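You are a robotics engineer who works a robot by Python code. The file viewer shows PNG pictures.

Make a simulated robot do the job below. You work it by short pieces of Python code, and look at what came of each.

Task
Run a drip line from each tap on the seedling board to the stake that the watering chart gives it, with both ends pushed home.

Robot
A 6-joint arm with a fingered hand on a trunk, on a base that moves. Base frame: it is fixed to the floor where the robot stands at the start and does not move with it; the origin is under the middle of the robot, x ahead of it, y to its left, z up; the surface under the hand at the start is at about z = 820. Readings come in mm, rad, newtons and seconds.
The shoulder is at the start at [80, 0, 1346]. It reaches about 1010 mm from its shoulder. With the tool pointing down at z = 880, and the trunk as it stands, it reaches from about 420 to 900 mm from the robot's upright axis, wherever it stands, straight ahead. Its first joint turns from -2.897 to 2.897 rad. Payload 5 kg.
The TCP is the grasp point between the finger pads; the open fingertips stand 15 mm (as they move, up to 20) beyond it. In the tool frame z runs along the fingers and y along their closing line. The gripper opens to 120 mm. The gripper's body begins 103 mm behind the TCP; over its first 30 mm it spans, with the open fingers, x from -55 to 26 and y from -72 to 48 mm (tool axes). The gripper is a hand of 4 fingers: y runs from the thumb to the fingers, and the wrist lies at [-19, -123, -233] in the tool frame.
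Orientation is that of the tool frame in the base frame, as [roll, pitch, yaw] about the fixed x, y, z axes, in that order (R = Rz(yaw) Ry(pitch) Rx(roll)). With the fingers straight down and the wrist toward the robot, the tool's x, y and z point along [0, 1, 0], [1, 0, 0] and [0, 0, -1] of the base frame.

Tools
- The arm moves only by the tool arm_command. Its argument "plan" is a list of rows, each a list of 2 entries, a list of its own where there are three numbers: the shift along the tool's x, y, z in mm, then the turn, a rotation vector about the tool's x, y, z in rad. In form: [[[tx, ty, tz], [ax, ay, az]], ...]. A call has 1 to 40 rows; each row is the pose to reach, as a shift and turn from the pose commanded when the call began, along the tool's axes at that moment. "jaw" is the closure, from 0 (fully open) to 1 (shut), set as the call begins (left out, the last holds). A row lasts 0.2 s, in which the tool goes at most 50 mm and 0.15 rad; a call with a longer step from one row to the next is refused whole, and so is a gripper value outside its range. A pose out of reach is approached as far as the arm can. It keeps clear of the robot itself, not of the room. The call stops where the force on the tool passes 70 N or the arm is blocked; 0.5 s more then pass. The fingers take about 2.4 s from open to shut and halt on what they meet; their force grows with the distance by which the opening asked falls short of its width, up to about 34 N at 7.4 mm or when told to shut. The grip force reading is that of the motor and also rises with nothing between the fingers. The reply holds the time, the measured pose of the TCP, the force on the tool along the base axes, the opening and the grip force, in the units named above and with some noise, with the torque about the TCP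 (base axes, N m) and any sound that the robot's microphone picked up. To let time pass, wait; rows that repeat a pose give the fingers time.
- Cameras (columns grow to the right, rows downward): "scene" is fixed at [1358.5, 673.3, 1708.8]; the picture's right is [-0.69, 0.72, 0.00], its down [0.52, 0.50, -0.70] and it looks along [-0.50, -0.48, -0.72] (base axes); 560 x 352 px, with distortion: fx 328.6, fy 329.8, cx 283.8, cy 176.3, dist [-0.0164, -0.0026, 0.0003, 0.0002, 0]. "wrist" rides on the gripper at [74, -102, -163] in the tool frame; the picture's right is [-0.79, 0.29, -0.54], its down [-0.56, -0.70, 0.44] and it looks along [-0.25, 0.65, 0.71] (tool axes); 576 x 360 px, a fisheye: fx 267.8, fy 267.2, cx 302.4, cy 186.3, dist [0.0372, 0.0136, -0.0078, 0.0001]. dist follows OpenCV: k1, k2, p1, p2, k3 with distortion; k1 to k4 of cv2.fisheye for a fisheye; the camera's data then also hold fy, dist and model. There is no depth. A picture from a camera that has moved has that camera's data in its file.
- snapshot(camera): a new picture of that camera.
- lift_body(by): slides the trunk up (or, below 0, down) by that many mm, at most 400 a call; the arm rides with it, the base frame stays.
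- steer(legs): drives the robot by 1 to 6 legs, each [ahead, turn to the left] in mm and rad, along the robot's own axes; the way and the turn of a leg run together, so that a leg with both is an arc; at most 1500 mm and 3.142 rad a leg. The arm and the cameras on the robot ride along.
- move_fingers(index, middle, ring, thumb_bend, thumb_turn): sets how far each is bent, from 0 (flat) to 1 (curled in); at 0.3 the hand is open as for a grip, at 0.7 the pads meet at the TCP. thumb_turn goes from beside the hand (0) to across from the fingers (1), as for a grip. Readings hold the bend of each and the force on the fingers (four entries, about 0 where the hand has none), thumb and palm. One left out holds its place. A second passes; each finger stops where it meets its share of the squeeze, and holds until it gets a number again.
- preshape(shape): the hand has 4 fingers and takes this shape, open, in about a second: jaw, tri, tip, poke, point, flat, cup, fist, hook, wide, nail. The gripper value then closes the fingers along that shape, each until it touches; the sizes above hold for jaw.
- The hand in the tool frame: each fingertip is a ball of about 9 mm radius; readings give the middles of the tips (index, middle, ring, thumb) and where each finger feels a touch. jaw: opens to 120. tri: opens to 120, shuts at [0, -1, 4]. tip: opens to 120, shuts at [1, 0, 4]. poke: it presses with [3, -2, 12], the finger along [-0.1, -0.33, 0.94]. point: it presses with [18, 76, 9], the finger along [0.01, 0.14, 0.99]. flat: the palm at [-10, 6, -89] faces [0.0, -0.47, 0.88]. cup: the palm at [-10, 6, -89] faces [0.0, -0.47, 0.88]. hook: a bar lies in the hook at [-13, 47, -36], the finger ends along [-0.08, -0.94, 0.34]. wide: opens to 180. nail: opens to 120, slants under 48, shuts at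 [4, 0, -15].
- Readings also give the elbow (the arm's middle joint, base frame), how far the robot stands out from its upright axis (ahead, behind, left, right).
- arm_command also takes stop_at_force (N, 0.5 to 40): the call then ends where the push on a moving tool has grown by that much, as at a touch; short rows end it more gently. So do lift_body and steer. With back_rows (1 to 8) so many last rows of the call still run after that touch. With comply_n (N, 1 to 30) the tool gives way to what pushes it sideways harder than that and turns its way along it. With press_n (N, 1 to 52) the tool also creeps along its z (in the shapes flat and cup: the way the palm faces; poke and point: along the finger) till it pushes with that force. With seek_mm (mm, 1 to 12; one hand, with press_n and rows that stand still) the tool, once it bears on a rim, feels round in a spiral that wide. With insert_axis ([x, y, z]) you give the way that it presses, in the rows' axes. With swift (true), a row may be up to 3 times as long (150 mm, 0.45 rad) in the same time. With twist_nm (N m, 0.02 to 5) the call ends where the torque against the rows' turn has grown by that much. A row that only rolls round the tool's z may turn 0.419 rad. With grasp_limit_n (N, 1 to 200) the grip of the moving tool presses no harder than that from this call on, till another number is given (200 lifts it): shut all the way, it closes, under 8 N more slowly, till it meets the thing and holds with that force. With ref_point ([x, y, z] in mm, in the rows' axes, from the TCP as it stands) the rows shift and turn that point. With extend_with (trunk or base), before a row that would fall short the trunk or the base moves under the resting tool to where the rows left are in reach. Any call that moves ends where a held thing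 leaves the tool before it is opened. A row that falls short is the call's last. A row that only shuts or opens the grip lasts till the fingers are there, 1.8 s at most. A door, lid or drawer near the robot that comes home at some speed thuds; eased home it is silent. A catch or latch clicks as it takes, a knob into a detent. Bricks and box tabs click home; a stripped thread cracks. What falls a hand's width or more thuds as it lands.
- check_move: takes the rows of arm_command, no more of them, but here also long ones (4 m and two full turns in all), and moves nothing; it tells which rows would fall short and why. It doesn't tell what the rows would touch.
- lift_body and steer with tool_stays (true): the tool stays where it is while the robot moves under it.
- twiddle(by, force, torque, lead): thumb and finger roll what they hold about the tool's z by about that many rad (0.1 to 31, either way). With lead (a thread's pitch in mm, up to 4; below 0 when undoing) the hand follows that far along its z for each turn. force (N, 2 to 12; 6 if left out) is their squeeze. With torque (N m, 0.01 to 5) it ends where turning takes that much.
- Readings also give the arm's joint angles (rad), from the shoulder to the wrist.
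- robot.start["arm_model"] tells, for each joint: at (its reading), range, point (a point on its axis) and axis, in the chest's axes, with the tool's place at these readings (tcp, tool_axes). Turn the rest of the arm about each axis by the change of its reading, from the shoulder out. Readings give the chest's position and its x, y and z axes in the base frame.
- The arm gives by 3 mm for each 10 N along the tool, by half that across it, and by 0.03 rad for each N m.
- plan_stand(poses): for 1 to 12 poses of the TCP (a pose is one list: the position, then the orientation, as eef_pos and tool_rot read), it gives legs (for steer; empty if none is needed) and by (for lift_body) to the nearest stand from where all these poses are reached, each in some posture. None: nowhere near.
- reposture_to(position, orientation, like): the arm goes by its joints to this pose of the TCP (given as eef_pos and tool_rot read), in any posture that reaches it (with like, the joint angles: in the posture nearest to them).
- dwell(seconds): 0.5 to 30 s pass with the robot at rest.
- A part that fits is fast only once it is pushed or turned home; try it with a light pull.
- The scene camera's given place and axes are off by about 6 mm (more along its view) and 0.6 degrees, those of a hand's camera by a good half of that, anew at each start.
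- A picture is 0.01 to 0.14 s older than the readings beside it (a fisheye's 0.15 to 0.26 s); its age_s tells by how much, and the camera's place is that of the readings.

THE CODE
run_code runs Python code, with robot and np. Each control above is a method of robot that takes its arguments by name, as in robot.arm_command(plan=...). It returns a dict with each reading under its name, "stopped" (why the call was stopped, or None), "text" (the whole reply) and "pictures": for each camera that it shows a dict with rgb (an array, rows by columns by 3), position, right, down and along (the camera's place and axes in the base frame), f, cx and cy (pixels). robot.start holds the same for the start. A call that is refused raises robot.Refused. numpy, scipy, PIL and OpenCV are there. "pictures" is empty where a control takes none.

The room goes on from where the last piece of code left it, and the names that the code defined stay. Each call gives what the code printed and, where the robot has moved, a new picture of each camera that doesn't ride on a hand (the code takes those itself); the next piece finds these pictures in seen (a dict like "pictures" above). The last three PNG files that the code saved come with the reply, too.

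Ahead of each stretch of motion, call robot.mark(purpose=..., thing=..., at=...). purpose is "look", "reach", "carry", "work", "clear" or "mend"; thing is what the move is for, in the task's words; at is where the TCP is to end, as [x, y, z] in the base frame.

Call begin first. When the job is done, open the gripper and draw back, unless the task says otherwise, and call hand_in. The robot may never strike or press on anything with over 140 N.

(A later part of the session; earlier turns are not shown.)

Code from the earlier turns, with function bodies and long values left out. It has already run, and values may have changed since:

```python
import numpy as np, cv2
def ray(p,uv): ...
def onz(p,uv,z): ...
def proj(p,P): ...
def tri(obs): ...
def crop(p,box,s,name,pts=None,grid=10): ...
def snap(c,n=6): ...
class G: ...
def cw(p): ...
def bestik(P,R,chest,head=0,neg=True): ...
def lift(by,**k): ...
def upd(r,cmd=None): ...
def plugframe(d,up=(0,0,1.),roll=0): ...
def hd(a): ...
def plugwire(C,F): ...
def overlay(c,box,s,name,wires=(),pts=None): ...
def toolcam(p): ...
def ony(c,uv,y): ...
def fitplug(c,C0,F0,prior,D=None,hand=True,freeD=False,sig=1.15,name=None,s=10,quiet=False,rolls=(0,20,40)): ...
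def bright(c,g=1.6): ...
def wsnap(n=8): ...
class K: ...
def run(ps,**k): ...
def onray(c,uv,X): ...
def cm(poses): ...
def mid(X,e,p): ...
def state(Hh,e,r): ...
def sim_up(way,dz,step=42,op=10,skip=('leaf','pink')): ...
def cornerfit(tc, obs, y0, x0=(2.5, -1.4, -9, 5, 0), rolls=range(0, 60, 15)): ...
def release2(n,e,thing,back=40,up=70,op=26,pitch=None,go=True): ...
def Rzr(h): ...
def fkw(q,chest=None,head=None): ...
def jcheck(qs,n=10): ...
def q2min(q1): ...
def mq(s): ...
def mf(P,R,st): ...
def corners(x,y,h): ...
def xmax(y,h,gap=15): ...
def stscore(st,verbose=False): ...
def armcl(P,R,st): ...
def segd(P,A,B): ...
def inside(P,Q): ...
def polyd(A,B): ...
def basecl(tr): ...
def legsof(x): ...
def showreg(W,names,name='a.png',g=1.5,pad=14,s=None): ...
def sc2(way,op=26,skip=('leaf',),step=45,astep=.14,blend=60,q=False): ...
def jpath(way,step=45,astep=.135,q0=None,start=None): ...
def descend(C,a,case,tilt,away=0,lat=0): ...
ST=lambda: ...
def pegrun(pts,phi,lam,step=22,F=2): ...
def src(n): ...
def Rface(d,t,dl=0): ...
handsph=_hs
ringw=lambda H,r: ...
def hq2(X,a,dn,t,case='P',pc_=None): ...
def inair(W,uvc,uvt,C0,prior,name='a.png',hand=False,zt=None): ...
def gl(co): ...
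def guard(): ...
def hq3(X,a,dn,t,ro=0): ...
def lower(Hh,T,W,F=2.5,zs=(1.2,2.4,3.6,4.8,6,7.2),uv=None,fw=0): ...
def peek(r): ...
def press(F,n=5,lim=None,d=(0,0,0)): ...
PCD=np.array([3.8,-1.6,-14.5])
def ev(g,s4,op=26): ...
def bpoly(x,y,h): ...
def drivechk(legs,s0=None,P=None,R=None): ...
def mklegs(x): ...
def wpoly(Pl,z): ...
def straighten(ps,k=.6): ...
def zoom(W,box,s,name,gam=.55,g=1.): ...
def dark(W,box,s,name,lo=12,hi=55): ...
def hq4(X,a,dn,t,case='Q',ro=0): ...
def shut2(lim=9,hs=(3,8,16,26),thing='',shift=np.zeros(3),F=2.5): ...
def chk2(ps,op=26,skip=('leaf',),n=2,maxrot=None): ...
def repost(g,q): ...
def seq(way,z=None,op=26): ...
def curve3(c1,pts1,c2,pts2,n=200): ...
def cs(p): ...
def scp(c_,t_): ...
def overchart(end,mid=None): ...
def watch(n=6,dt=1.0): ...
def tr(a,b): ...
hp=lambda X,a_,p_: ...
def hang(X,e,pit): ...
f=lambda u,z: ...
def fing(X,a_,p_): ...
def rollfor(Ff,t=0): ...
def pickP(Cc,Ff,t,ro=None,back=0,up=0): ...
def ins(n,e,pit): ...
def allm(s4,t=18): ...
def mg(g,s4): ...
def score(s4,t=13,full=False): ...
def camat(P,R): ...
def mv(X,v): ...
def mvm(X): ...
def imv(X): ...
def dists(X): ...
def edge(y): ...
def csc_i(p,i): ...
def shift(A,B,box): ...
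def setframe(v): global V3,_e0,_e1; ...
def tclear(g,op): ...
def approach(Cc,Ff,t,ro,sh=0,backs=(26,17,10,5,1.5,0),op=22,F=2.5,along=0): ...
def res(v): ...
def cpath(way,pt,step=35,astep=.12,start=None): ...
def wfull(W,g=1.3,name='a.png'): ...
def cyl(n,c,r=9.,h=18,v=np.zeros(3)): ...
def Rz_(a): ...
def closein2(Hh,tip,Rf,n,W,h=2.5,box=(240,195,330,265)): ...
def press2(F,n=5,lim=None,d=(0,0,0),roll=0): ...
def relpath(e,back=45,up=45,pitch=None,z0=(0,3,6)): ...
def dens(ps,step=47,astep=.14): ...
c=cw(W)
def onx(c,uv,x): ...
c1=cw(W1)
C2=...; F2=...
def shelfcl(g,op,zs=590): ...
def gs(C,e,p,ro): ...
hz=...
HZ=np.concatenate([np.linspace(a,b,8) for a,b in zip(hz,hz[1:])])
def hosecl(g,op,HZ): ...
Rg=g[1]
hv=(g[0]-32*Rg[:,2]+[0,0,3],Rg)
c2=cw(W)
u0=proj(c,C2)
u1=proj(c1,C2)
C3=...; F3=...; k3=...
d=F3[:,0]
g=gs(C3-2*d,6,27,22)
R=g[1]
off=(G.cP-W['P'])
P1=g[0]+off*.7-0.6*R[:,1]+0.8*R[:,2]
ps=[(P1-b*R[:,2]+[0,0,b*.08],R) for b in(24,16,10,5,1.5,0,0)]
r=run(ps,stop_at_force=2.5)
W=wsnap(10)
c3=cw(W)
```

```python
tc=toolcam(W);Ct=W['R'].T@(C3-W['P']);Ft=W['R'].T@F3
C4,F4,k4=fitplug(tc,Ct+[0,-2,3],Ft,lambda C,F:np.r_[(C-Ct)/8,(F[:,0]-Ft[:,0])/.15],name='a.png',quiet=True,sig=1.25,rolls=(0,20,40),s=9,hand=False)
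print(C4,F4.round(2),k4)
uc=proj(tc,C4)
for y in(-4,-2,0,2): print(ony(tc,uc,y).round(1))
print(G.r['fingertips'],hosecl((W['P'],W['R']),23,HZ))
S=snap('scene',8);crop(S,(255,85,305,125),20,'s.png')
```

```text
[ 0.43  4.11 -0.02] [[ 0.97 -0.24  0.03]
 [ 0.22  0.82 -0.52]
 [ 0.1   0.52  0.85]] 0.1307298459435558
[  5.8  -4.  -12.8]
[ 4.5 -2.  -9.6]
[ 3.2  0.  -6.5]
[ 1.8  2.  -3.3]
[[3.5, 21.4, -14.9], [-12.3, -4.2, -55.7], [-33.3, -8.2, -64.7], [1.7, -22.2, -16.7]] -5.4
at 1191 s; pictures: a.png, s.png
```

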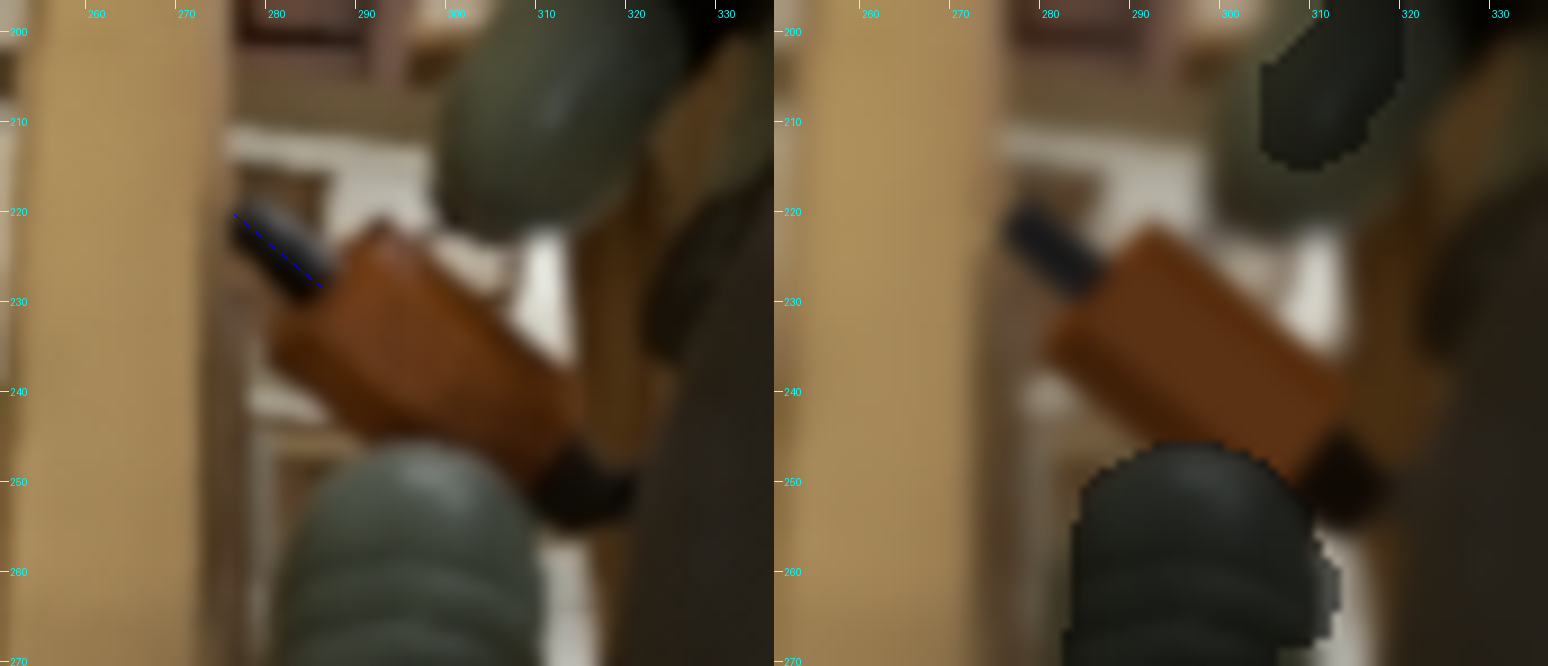

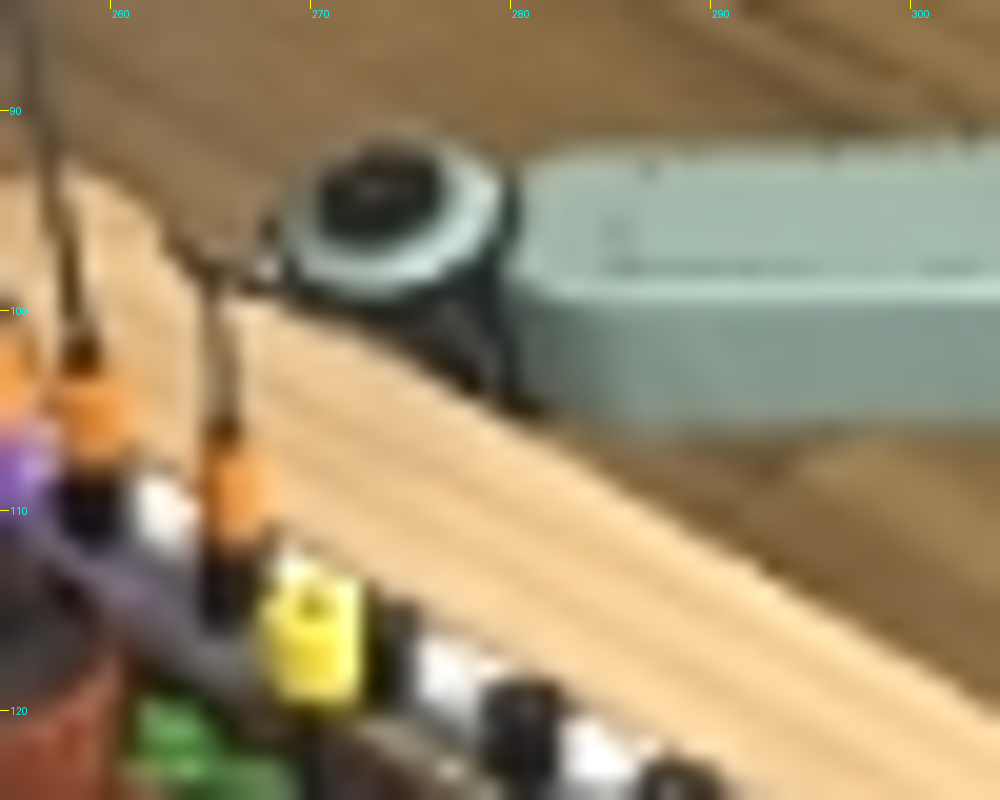

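```python
for nm,cc,C0,F0,hand in(('hover',c2,C3,F3,True),('W1',c1,C3,F3,False),('now',c3,C3+[3,-1,-1],F3,False),('now',c3,C3+[12,-1,-1],F3,False)):
    o=np.array(cc['position']);uvc=proj(cc,C0) if nm!='now' else uc
    C0=onray(cc,uvc,C0);res=[]
    for dd in(-10,-5,0,5,10,15):
        v=(C0-o)/np.linalg.norm(C0-o);Cq=C0+v*dd
        C,F,k=fitplug(cc,Cq,F0,lambda C,F:np.r_[((C-Cq)@v)/.05,(F[:,0]-F0[:,0])/.15],name=None,quiet=True,sig=1.25,rolls=(0,30),s=9,hand=hand)
        res.append((dd,round(k,4)))
    print(nm,C0.round(1),res)
    if nm=='now':break
```

```text
hover [ 407.6 -330.3  606.2] [(-10, np.float64(0.0732)), (-5, np.float64(0.0712)), (0, np.float64(0.073)), (5, np.float64(0.0766)), (10, np.float64(0.0788)), (15, np.float64(0.0823))]
W1 [ 407.6 -330.3  606.2] [(-10, np.float64(0.0623)), (-5, np.float64(0.0622)), (0, np.float64(0.0598)), (5, np.float64(0.0628)), (10, np.float64(0.0668)), (15, np.float64(0.0776))]
now [ 411.3 -332.7  604.8] [(-10, np.float64(0.162)), (-5, np.float64(0.1488)), (0, np.float64(0.1367)), (5, np.float64(0.1333)), (10, np.float64(0.132)), (15, np.float64(0.1337))]
at 1191 s; pictures: none, as the robot has not moved
```

```python
for uv in[(322,232),(326,220),(332,205),(325,237),(330,228)]:
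    print(uv,[onx(tc,uv,x).round(1) for x in(-8,-14,-20)])
print(proj(tc,np.array(G.r['fingertips'])).round(1))
HT=(hz-W['P'])@W['R'];print(HT.round())
print(proj(tc,HT).round())
crop(bright(W,2.2),(290,170,370,280),10,'w.png')
print(G.r['text'][:900])
```

```text
(322, 232) [array([ -8. ,   6.9, -19.4]), array([-14. ,  15.2,  -8.2]), array([-20. ,  23.5,   3. ])]
(326, 220) [array([ -8. ,  17.8, -20. ]), array([-14. ,  26.9,  -8.9]), array([-20. ,  36. ,   2.2])]
(332, 205) [array([ -8. ,  31.4, -22.5]), array([-14. ,  41.6, -11.6]), array([-20. ,  51.7,  -0.7])]
(325, 237) [array([ -8. ,   0.1, -25.6]), array([-14. ,   7.8, -14.9]), array([-20. ,  15.5,  -4.3])]
(330, 228) [array([ -8. ,   6.5, -28.9]), array([-14. ,  14.7, -18.5]), array([-20. ,  22.9,  -8.1])]
[[311.3 210.8]
 [358.5 230.4]
 [391.9 247.3]
 [297.4 261.3]]
[[ -11.   -3.  -21.]
 [ -30.    8.  -33.]
 [ -49.   23.  -49.]
 [ -69.   41.  -67.]
 [ -86.   58.  -84.]
 [-104.   74. -102.]
 [-123.   90. -117.]
 [-135.  102. -127.]
 [-152.  115. -130.]]
[[323. 245.]
 [357. 240.]
 [393. 228.]
 [428. 214.]
 [456. 200.]
 [481. 189.]
 [501. 180.]
 [512. 175.]
 [518. 174.]]
time_s: 1191.0
eef_pos: [421.6, -331.4, 603.8]
tool_rot: [2.511, 0.973, 2.522]
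ft_force: [0.4, 0.2, 2.4]
torque: [-0.06, 0.04, 0.02]
grip_width: 23.9
gripper_force: 0.0
shape: nail
bend: [0.72, 0.93, 0.95, 0.48, 1.0]
finger forces: [0.0, 0.1, 0.1, 0.0, 1.8, 0.0]
fingertips: [[3.5, 21.4, -14.9], [-12.3, -4.2, -55.7], [-33.3, -8.2, -64.7], [1.7, -22.2, -16.7]]
touch: [-, -, -, [8.5, -50.2, -17.8]]
joint angles: [0.59, 0.59, 0.0, 0.838, 1.388, -1.688, -2.73]
elbow: [35.0, -194.0, 775.7]
joints allow a turn about the tool's z of: [2.094, -0.349]
trunk travel left (down, up): [-369.0, 471.0]
robot x, y, heading: [-173.8, 57.1, -0.416]
stands out: [718.0, 296.0, 338.0, 383.0]
chest position: [-173.2, 57.3, 1089.3]
chest axes: [[0.9139, -0.4059, 0.0002], [0.4059, 0.9139, 0.0], [-0.0002, 0.0001, 1.0]]
stopped in row 7: the force on the tool changed by as much as was asked; the commanded pose now
at 1191 s; pictures: w.png
```

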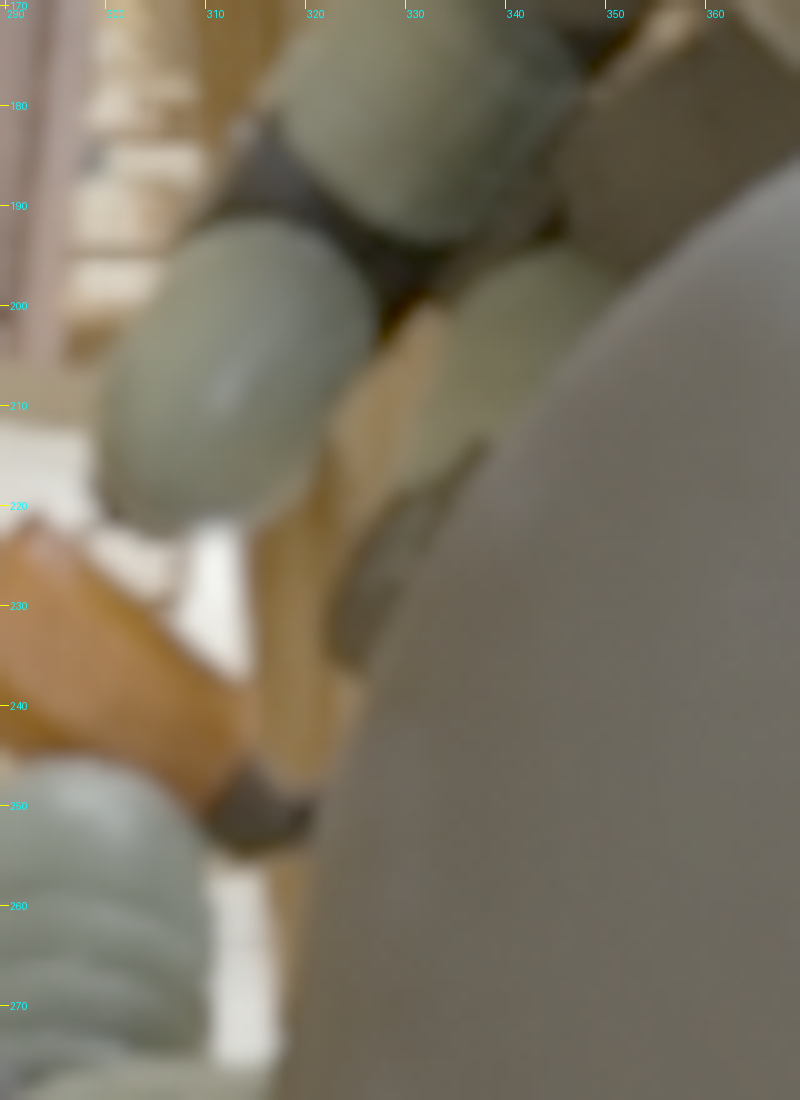

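```python
r=upd(robot.move_fingers(middle=1.0,ring=1.0));print(r['fingertips'],r['bend'],r['grip_width'],r['ft_force'],r['touch'])
W=wsnap(10);K.W=W;tc=toolcam(W)
overlay(toolcam(bright(W,1.6)),(250,185,350,285),9,'w.png',[plugwire(Ct,Ft)])
```

```text
[[3.5, 21.4, -14.9], [-13.3, -7.7, -67.0], [-33.7, -10.9, -73.7], [1.7, -22.2, -16.7]] [0.72, 0.99, 1.0, 0.48, 1.0] 28.0 [0.0, -0.2, 2.2] [None, None, None, [7.1, -49.7, -18.1]]
at 1192 s; pictures: scene, w.png
```

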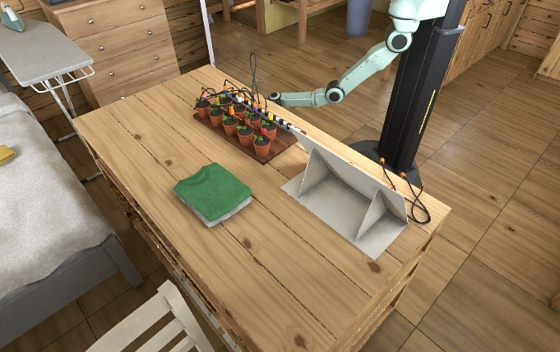

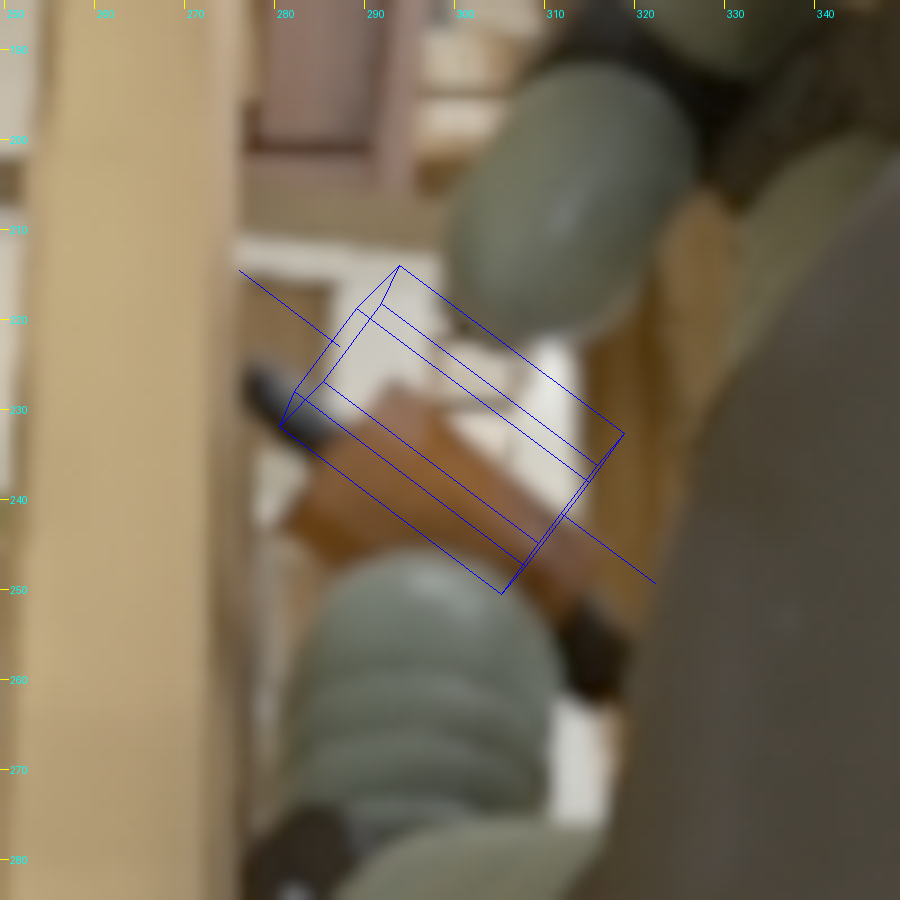

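```python
def depthscan(cc,uvc,C0,F0,dds=(-10,-5,0,5,10,15),hand=False,name='a.png'):
    o=np.array(cc['position']);C0=onray(cc,uvc,C0);v=(C0-o)/np.linalg.norm(C0-o);res=[]
    for dd in dds:
        Cq=C0+v*dd
        C,F,k=fitplug(cc,Cq,F0,lambda C,F:np.r_[((C-Cq)@v)/.05,(F[:,0]-F0[:,0])/.15],name=None,quiet=True,sig=1.25,rolls=(0,30),s=9,hand=hand)
        res.append((k,C,F));print(dd,round(k,4),C.round(1),F[:,0].round(2))
    k,C,F=min(res,key=lambda a:a[0])
    fitplug(cc,C,F,lambda C_,F_:np.r_[(C_-C)/.1,(F_[:,0]-F[:,0])/.02],name=name,quiet=True,sig=1.25,rolls=(0,),s=9,hand=hand);return C,F
C5,F5=depthscan(tc,(298.5,243),Ct,F4,hand=True)
print(W['P']+W['R']@C5,W['R']@F5[:,0]);crop(bright(W,1.8),(265,205,335,275),13,'w.png')
```

```text
-10 0.1581 [  6.2 -11.5 -18.3] [0.97 0.21 0.09]
-5 0.147 [  4.4  -9.1 -14.2] [0.97 0.23 0.11]
0 0.1374 [  2.7  -6.8 -10.2] [0.96 0.24 0.12]
5 0.1239 [ 0.7 -4.3 -6.3] [0.95 0.26 0.16]
10 0.1212 [-0.9 -1.8 -2.3] [0.95 0.26 0.17]
15 0.1291 [-2.4  0.8  1.7] [0.95 0.26 0.17]
[ 420.12 -333.63  606.04] [-0.26  0.57 -0.77]
at 1192 s; pictures: a.png, w.png
```

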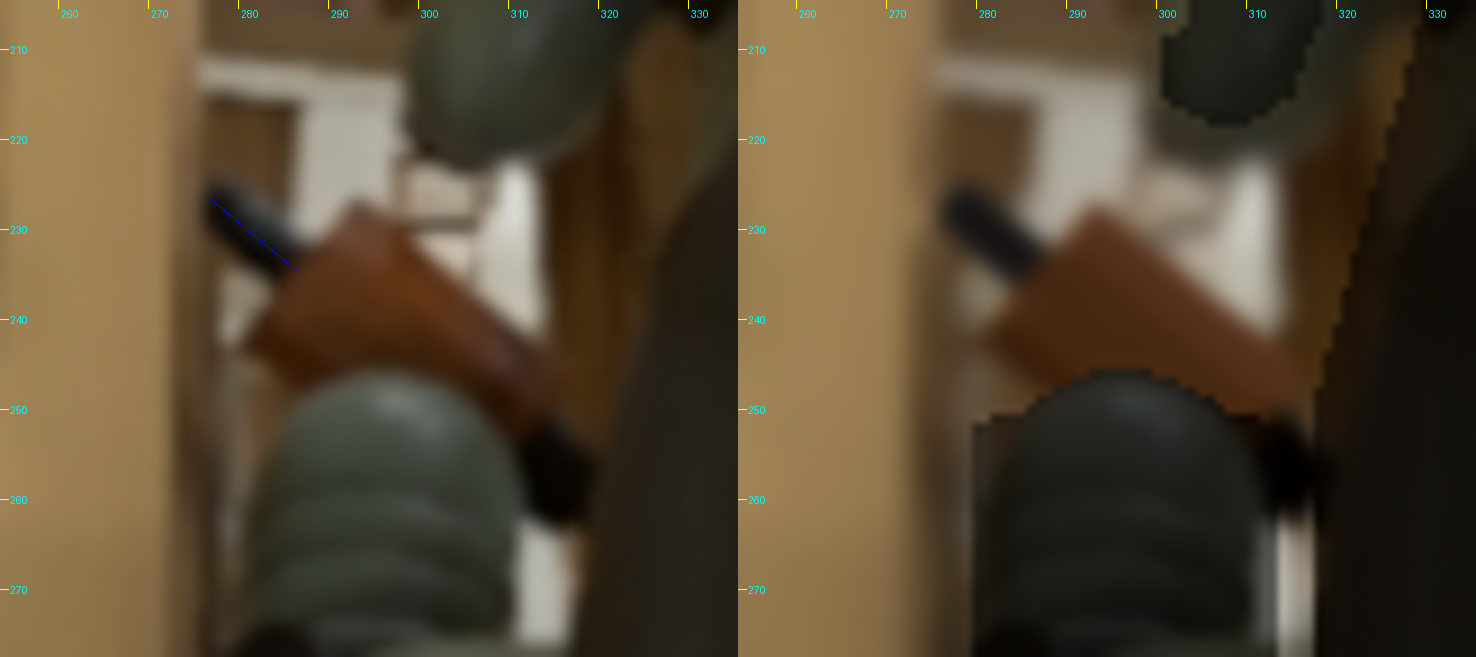

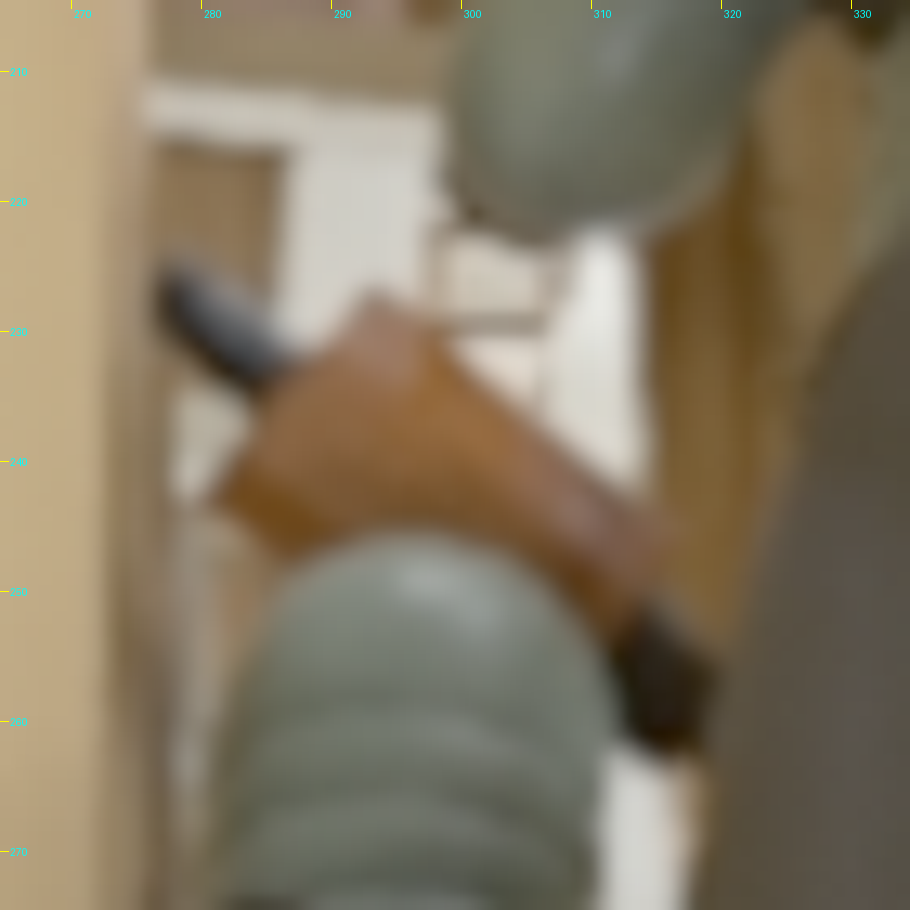

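```python
d=F3[:,0];res=[]
for e in range(-75,11,10):
  best=[]
  for ro in range(-6,25,3):
    for p in range(10,56,3):
        g=gs(C3-1.5*d,e,p,ro);dt=g[1].T@d;t=np.degrees(np.arctan2(dt[2],dt[0]));y=np.degrees(np.arcsin(dt[1]))
        if not -4<y<13: continue
        sc_=shelfcl(g,23,589.3);hc=hosecl(g,23,HZ+[1,-1,0])
        if sc_>0.5 and hc>2.5: best.append((round(t),round(y),p,ro,float(sc_),hc))
  if best:
    b=max(best);g=gs(C3,e,b[2],b[3]);s=bestik(*g,G.chest,G.head);print(e,b,None if s is None else (round(float(mq(s)),2),np.round(s[0],2)))
```

```text
-75 (-1, 5, 37, -6, 7.6, 3.1) (0.4, array([ 0.17,  0.13,  0.  ,  1.77,  0.07, -0.9 , -1.3 ]))
-65 (3, 11, 40, -6, 7.7, 2.7) (0.43, array([ 0.26,  0.16,  0.  ,  1.76,  0.35, -1.  , -1.57]))
-55 (-5, 11, 31, 0, 9.5, 2.7) (0.37, array([ 0.32,  0.1 ,  0.  ,  1.73,  0.63, -0.84, -1.89]))
-45 (-9, 11, 25, 6, 7.9, 3.9) (0.36, array([ 0.4 ,  0.09,  0.  ,  1.65,  1.  , -0.84, -2.26]))
-35 (-8, 4, 22, 18, 0.7, 4.0) (0.39, array([ 0.48,  0.12,  0.  ,  1.52,  1.36, -0.92, -2.48]))
-25 (-5, 12, 22, 15, 1.8, 3.7) (0.43, array([ 0.54,  0.21,  0.  ,  1.41,  1.38, -1.16, -2.58]))
at 1192 s; pictures: none, as the robot has not moved
```

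```python
Cg=C3+[3,-2,0]
g=gs(Cg,-63,39,0);hv=(g[0]-30*g[1][:,2],g[1])
X0=G.P+G.R@PCD;print(X0)
b1=(G.cP-16*G.cR[:,2]+[-3,0,3],G.cR)
mid=gs(Cg+[-28,8,18],-25,33,12)
ps=[(G.cP-4*G.cR[:,2]+[0,0,1.5],G.cR)]+dens(cpath([b1,mid,hv],PCD,step=22,astep=.13))[1:];ps.append(ps[-1]);ps=dens(ps)
def aproncl(g,op):
    H=handsph(op);X=H[:,:3]@g[1].T+g[0]
    dx=np.array([edge(y)-1.3 for y in X[:,1]])-X[:,0];dz=np.maximum(747-X[:,2],X[:,2]-820.5)
    return float((np.where((dx>0)&(dz>0),np.hypot(dx,dz),np.maximum(dx,dz))-H[:,3]).min().round(1))
assert chk2(ps,24,('leaf','table'))
print([(float(shelfcl(p,24,589)),hosecl(p,24,HZ),aproncl(p,24)) for p in ps]);print(aproncl(g,24))
```

```text
[ 407.16 -333.08  607.78]
turn 1.06 net 1.06 way 55 q7 -2.72..-1.50
rows 13 marg 0.28 maxdq 0.20 [(104.7, 'board', 'hand', 11), (154.6, 't5', 'hand', 11)] ok
[(1.3, -2.5, 41.6), (12.7, 11.6, 45.4), (21.5, 14.7, 45.0), (24.4, 14.3, 41.4), (24.5, 13.2, 35.6), (23.9, 11.2, 28.8), (23.6, 9.6, 21.5), (23.9, 8.0, 15.8), (24.8, 7.3, 12.8), (26.0, 8.1, 8.9), (27.0, 9.4, 6.3), (27.4, 10.2, 6.0), (27.4, 10.2, 6.0)]
19.3
at 1192 s; pictures: scene
```

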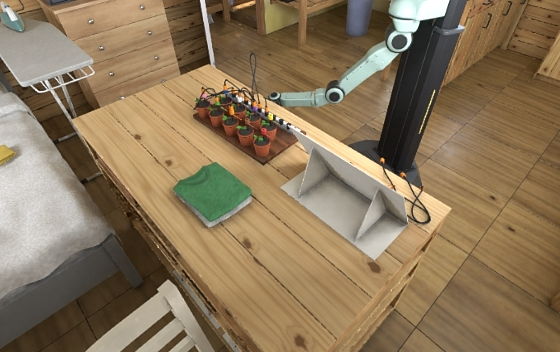

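```python
hv=(g[0]-29*hd(-63)+[0,0,7],g[1]);mid=gs(Cg+[-28,10,13],-25,33,12)
ps=[(G.cP-4*G.cR[:,2]+[0,0,1.5],G.cR)]+dens(cpath([b1,mid,hv],PCD,step=22,astep=.13))[1:];ps.append(ps[-1]);ps=dens(ps)
assert chk2(ps,24,('leaf','table'))
print([(float(shelfcl(p,24,589)),hosecl(p,24,HZ),aproncl(p,24)) for p in ps])
robot.mark(purpose='mend',thing='free plug of the line from tap 4',at=g[0].round().tolist())
r=run(ps,jaw=1-24/120);print(r['shape'],r['fingertips'])
W=wsnap(10);K.W=W;wfull(W,1.4);c4=cw(W);print(proj(c4,C3))
overlay(cw(bright(W,1.6)),(240,190,340,290),10,'w.png',[plugwire(C3,F3)])
```

```text
turn 1.06 net 1.06 way 58 q7 -2.72..-1.50
rows 13 marg 0.28 maxdq 0.19 [(116.2, 'board', 'hand', 11), (165.7, 't5', 'hand', 11)] ok
[(1.3, -2.5, 41.6), (12.6, 11.7, 45.5), (20.6, 15.0, 45.5), (22.2, 15.3, 42.5), (21.0, 15.0, 37.8), (18.8, 14.1, 32.6), (17.1, 13.8, 27.3), (16.1, 13.2, 23.6), (15.6, 13.8, 22.2), (15.4, 15.4, 19.6), (15.5, 17.0, 18.1), (15.5, 17.7, 17.9), (15.5, 17.7, 17.9)]
t 1194.7 P [405.4, -318.8, 609.6] F [-0.3, 0.4, 0.5] w 24.0 ff 0.1 0.0 [] 
nail [[3.5, 21.4, -14.9], [-11.8, -3.4, -56.0], [-33.1, -9.0, -65.5], [3.0, -22.2, -17.0]]
[293.29 253.89]
at 1195 s; pictures: scene, a.png, w.png
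```

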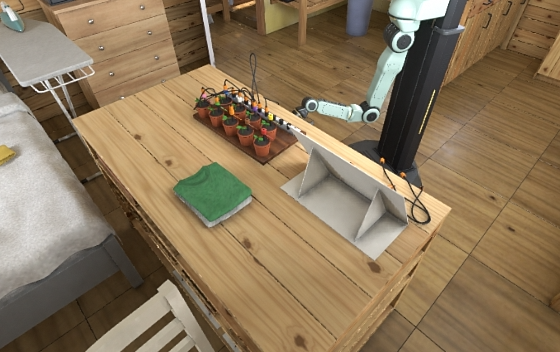

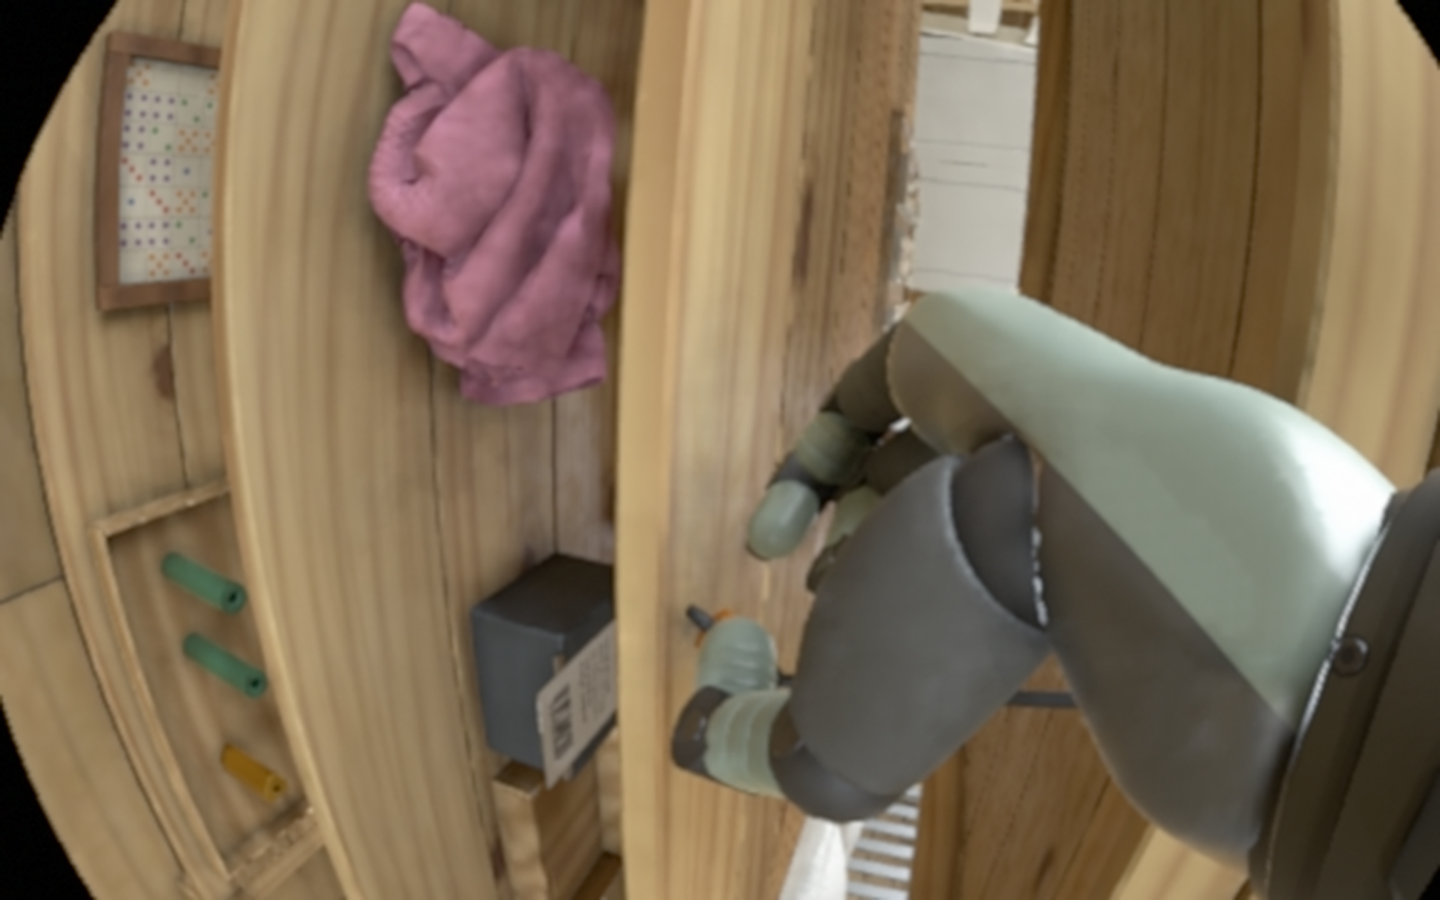

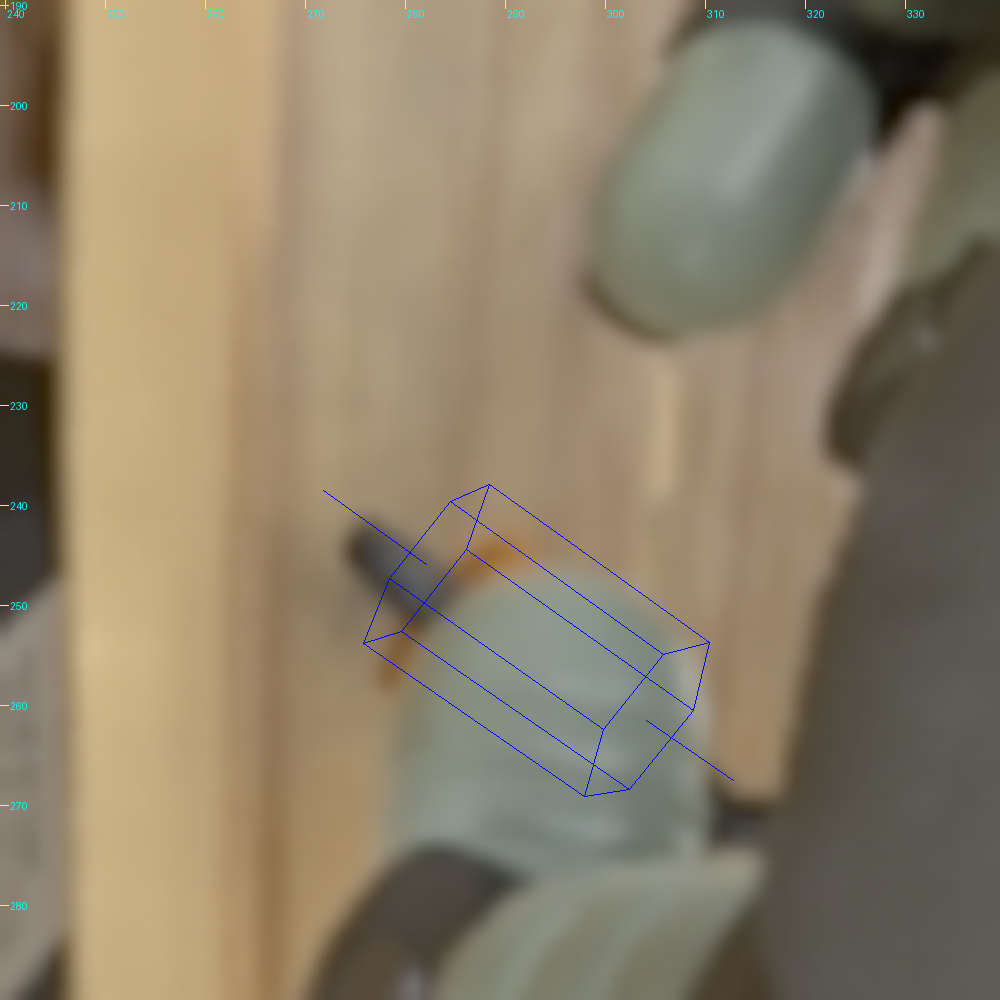

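```python
print(c4['position'])
for z in(589,590.5,592): print(z,onz(c4,(275,243.2),z).round(1))
print('prev ray',tri([(c3,np.array((277,226.3))),(c4,np.array((275,243.2)))]))
print('earlier ray',tri([(c3,np.array((276.7,220.3))),(c4,np.array((275,243.2)))]))
print('orig ray',tri([(c2,np.array((254.3,231.5))),(c4,np.array((275,243.2)))]))
print('ball',tri([(c3,np.array((317,260.5))),(c4,np.array((309,272)))]))
print(proj(c4,hz).round())
```

```text
[ 239.77 -210.85  656.41]
589 [ 412.1 -327.1  589. ]
590.5 [ 408.3 -324.5  590.5]
592 [ 404.4 -321.9  592. ]
prev ray (array([ 408.87, -324.94,  590.28]), [array([-0.02, -0.01]), array([0.02, 0.01])])
earlier ray (array([ 405.3 , -322.37,  590.81]), [array([1.12, 0.42]), array([-1.02, -0.4 ])])
orig ray (array([ 401.58, -319.87,  591.74]), [array([1.6 , 0.56]), array([-1.69, -0.54])])
ball (array([ 413.83, -349.43,  618.38]), [array([0.34, 0.09]), array([-0.26, -0.14])])
[[312. 268.]
 [344. 272.]
 [381. 274.]
 [426. 277.]
 [468. 277.]
 [512. 276.]
 [550. 274.]
 [575. 270.]
 [594. 259.]]
at 1195 s; pictures: none, as the robot has not moved
```

```python
Tp=np.array([408.7,-324.8,590.3]);d=Tp-np.array([413.5,-349,618.6]);d/=np.linalg.norm(d);C6=Tp-20.3*d
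HZ2=HZ+np.outer(np.clip((823-HZ[:,2])/200,0,1),[4,-6,0])
for p in(39,42,45):
    g=gs(C6-1*d,-66,p,1);dt=g[1].T@d;print(p,dt.round(2),shelfcl(g,23,589),hosecl(g,23,HZ2),aproncl(g,23))
g=gs(C6-1*d,-66,41,1);R=g[1];off=(G.cP-W['P']);print(C6,off.round(1))
P1=g[0]+off*.7-0.6*R[:,1]+0.8*R[:,2];b_=(hd(-66)*29-[0,0,7])/29.8
ps=dens([(P1-b*b_,R) for b in(27,19,12,6,2,0,0)]);assert cm(ps)=='ok'
r=run(ps,stop_at_force=2.5)
W=wsnap(10);K.W=W;c5=cw(W);print('plug in tool',(W['R'].T@(C6-W['P'])).round(1),r['touch'])
overlay(cw(bright(W,1.5)),(250,185,350,285),9,'w.png',[plugwire(C6,plugframe(d,up=(1.,0,0)))])
```

```text
39 [ 0.99  0.13 -0.02] 8.4 -2.6 18.8
42 [0.99 0.13 0.03] 8.4 -2.3 15.6
45 [0.99 0.13 0.08] 8.3 -5.0 11.9
[ 411.3  -337.88  605.6 ] [ 0.2 -0.5 -1.8]
t 1196.8 P [417.5, -351.5, 599.6] F [-0.3, 0.7, 0.8] w 24.0 ff 0.0 0.0 [] 
Traceback (most recent call last):
  File "code714", line 9, in <module>
    W=wsnap(10);K.W=W;c5=cw(W);print('plug in tool',(W['R'].T@(C6-W['P'])).round(1),r['touch'])
                                                                                    ~^^^^^^^^^
KeyError: 'touch'
at 1197 s; pictures: scene
```

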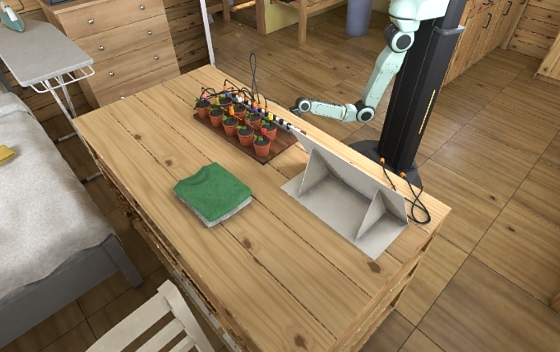

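```python
print('plug in tool',(W['R'].T@(C6-W['P'])).round(1))
overlay(cw(bright(W,1.5)),(250,185,350,285),9,'w.png',[plugwire(C6,plugframe(d,up=(1.,0,0)))])
```

```text
plug in tool [  4.5  -1.5 -14.6]
at 1197 s; pictures: w.png
```

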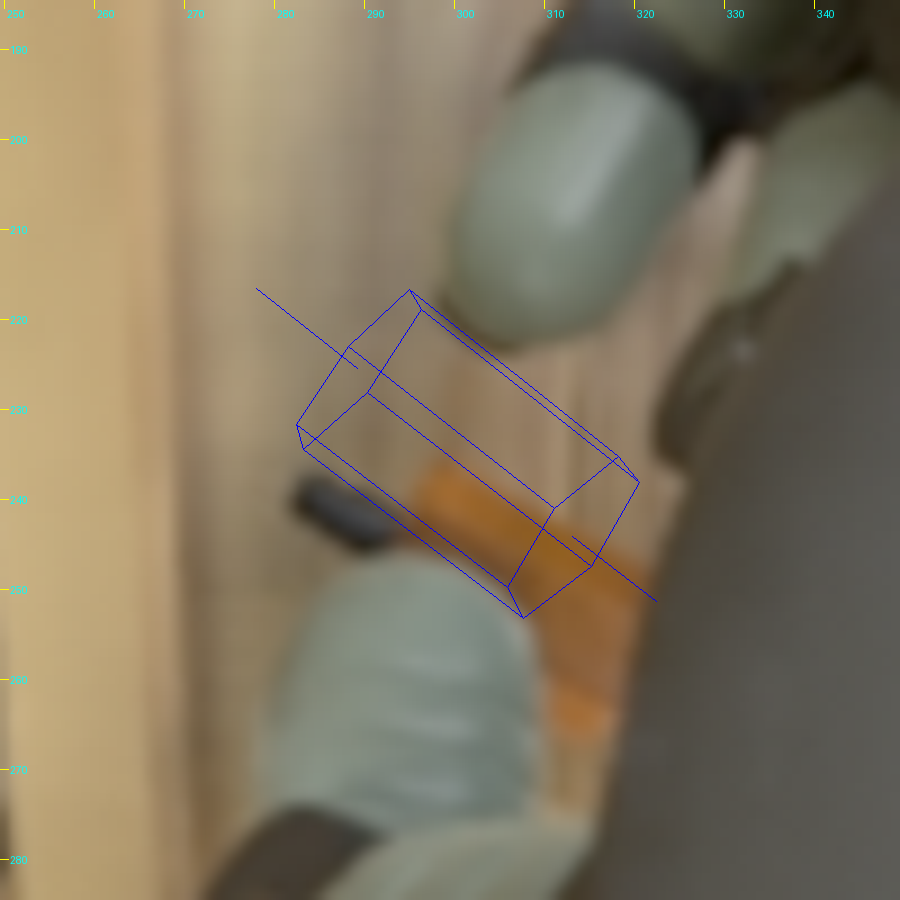

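```python
for z in(589,590.5,592,595,600):
    T=onz(c5,(282.8,238.8),z);print(z,T.round(1),(W['R'].T@(T-W['P'])).round(1))
wfull(W,1.5)
crop(bright(W,1.6),(265,215,345,285),12,'w.png')
print(proj(c5,hz).round().tolist());print(G.r['finger forces'])
```

```text
589 [ 417.8 -348.6  589. ] [ 8.9 -0.1  5.6]
590.5 [ 414.  -346.   590.5] [10.3 -2.4  1.7]
592 [ 410.3 -343.3  592. ] [11.8 -4.8 -2.3]
595 [ 402.8 -337.9  595. ] [ 14.6  -9.5 -10.3]
600 [ 390.3 -328.9  600. ] [ 19.4 -17.3 -23.6]
[[323.0, 244.0], [360.0, 247.0], [404.0, 247.0], [457.0, 247.0], [506.0, 244.0], [555.0, 242.0], [596.0, 238.0], [622.0, 232.0], [638.0, 219.0]]
[0.0, 0.0, 0.0, 0.0, 0.0, 0.1]
at 1197 s; pictures: a.png, w.png
```

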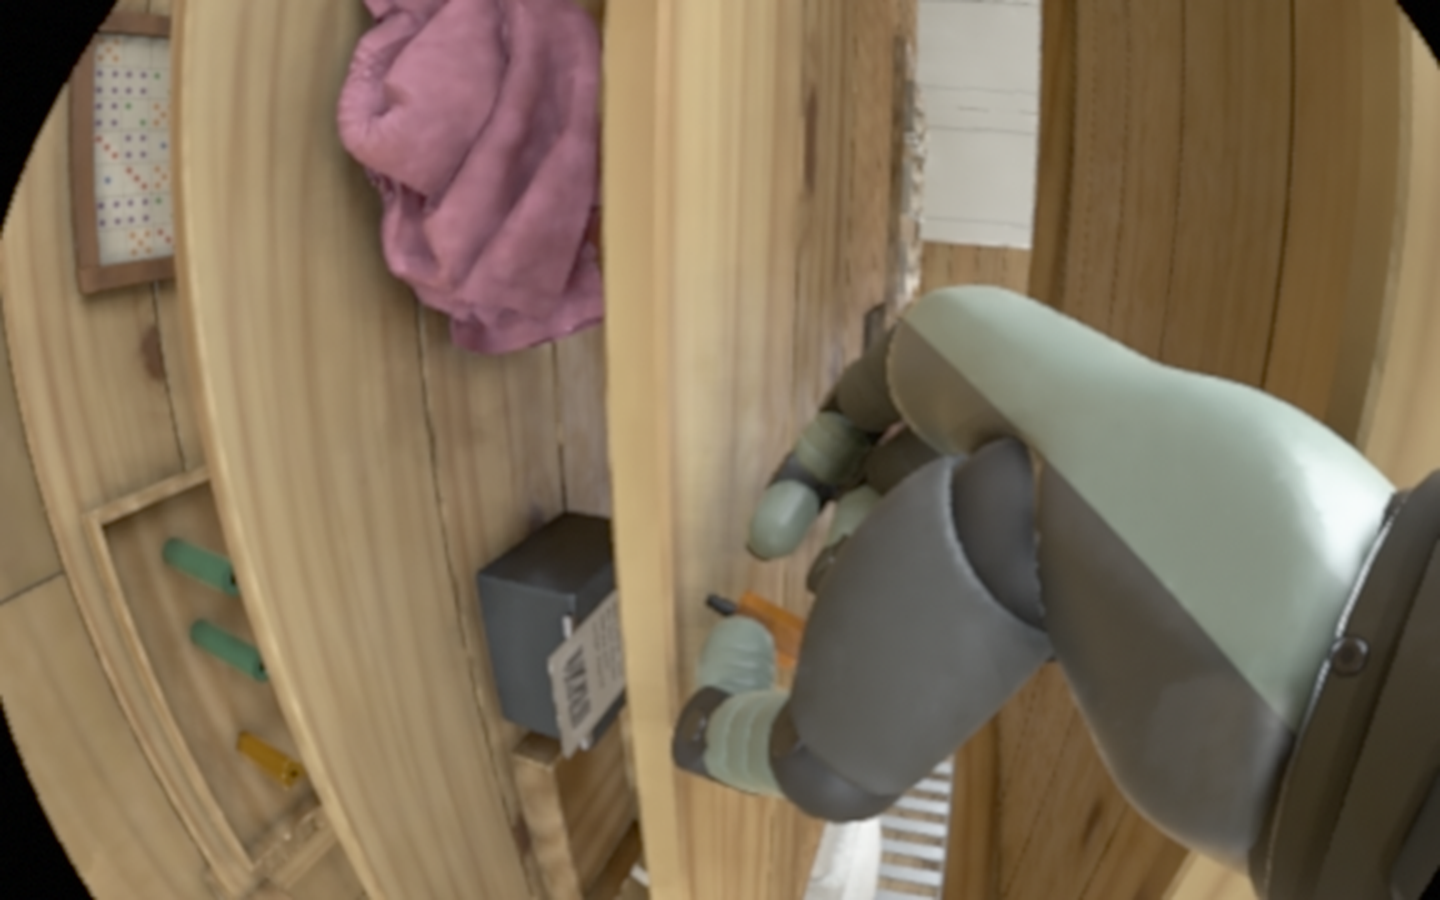

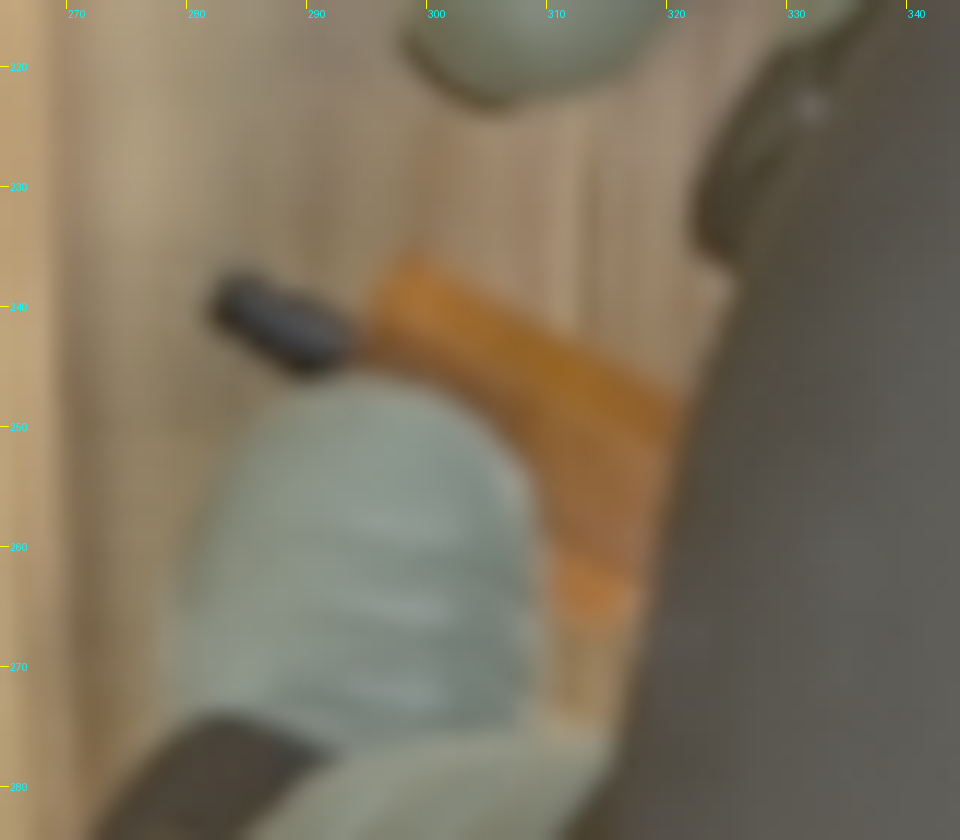

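```python
Tp=onz(c5,(282.6,238.8),590.4);o=np.array(c5['position']);u=ray(c5,(320.5,257.3))
b=(o-Tp)@u;disc=b*b-((o-Tp)@(o-Tp)-31.5**2)
for sg in(1,-1):
    B=o+u*(-b+sg*np.sqrt(max(disc,0)));dd=(Tp-B)/np.linalg.norm(Tp-B);print(sg,B.round(1),dd.round(2),(W['R'].T@dd).round(2),np.linalg.norm(Tp-B))
for d0 in([0,.45,-.89],[-.3,.5,-.8],[.2,.2,-.95]):
    d0=np.array(d0)/np.linalg.norm(d0)
    C7,F7,k=fitplug(c5,Tp-20.5*d0,plugframe(d0,up=(1.,0,0)),lambda C,F:np.array([((C+20.5*F[:,0])[2]-590.4)/.3]),name='a.png',quiet=True,sig=1.25,rolls=(0,30),s=9,hand=True)
    print(round(k,3),C7.round(1),F7[:,0].round(2),'tool',(W['R'].T@(C7-W['P'])).round(1),(W['R'].T@F7[:,0]).round(2))
```

```text
1 [ 417.3 -359.2  618.7] [-0.11  0.42 -0.9 ] [0.96 0.05 0.26] 31.500000000000387
-1 [ 407.8 -351.7  620.7] [ 0.19  0.19 -0.96] [0.79 0.24 0.56] 31.50000000000033
0.046 [ 413.8 -353.6  609.1] [-0.04  0.4  -0.91] tool [-8.3 -5.4 -5.3] [0.95 0.11 0.31]
0.046 [ 415.4 -354.7  608.5] [-0.12  0.46 -0.88] tool [-8.9 -4.4 -3.6] [0.97 0.06 0.22]
0.046 [ 414.1 -353.8  609.1] [-0.05  0.41 -0.91] tool [-8.4 -5.2 -5.1] [0.95 0.11 0.3 ]
at 1197 s; pictures: a.png
```

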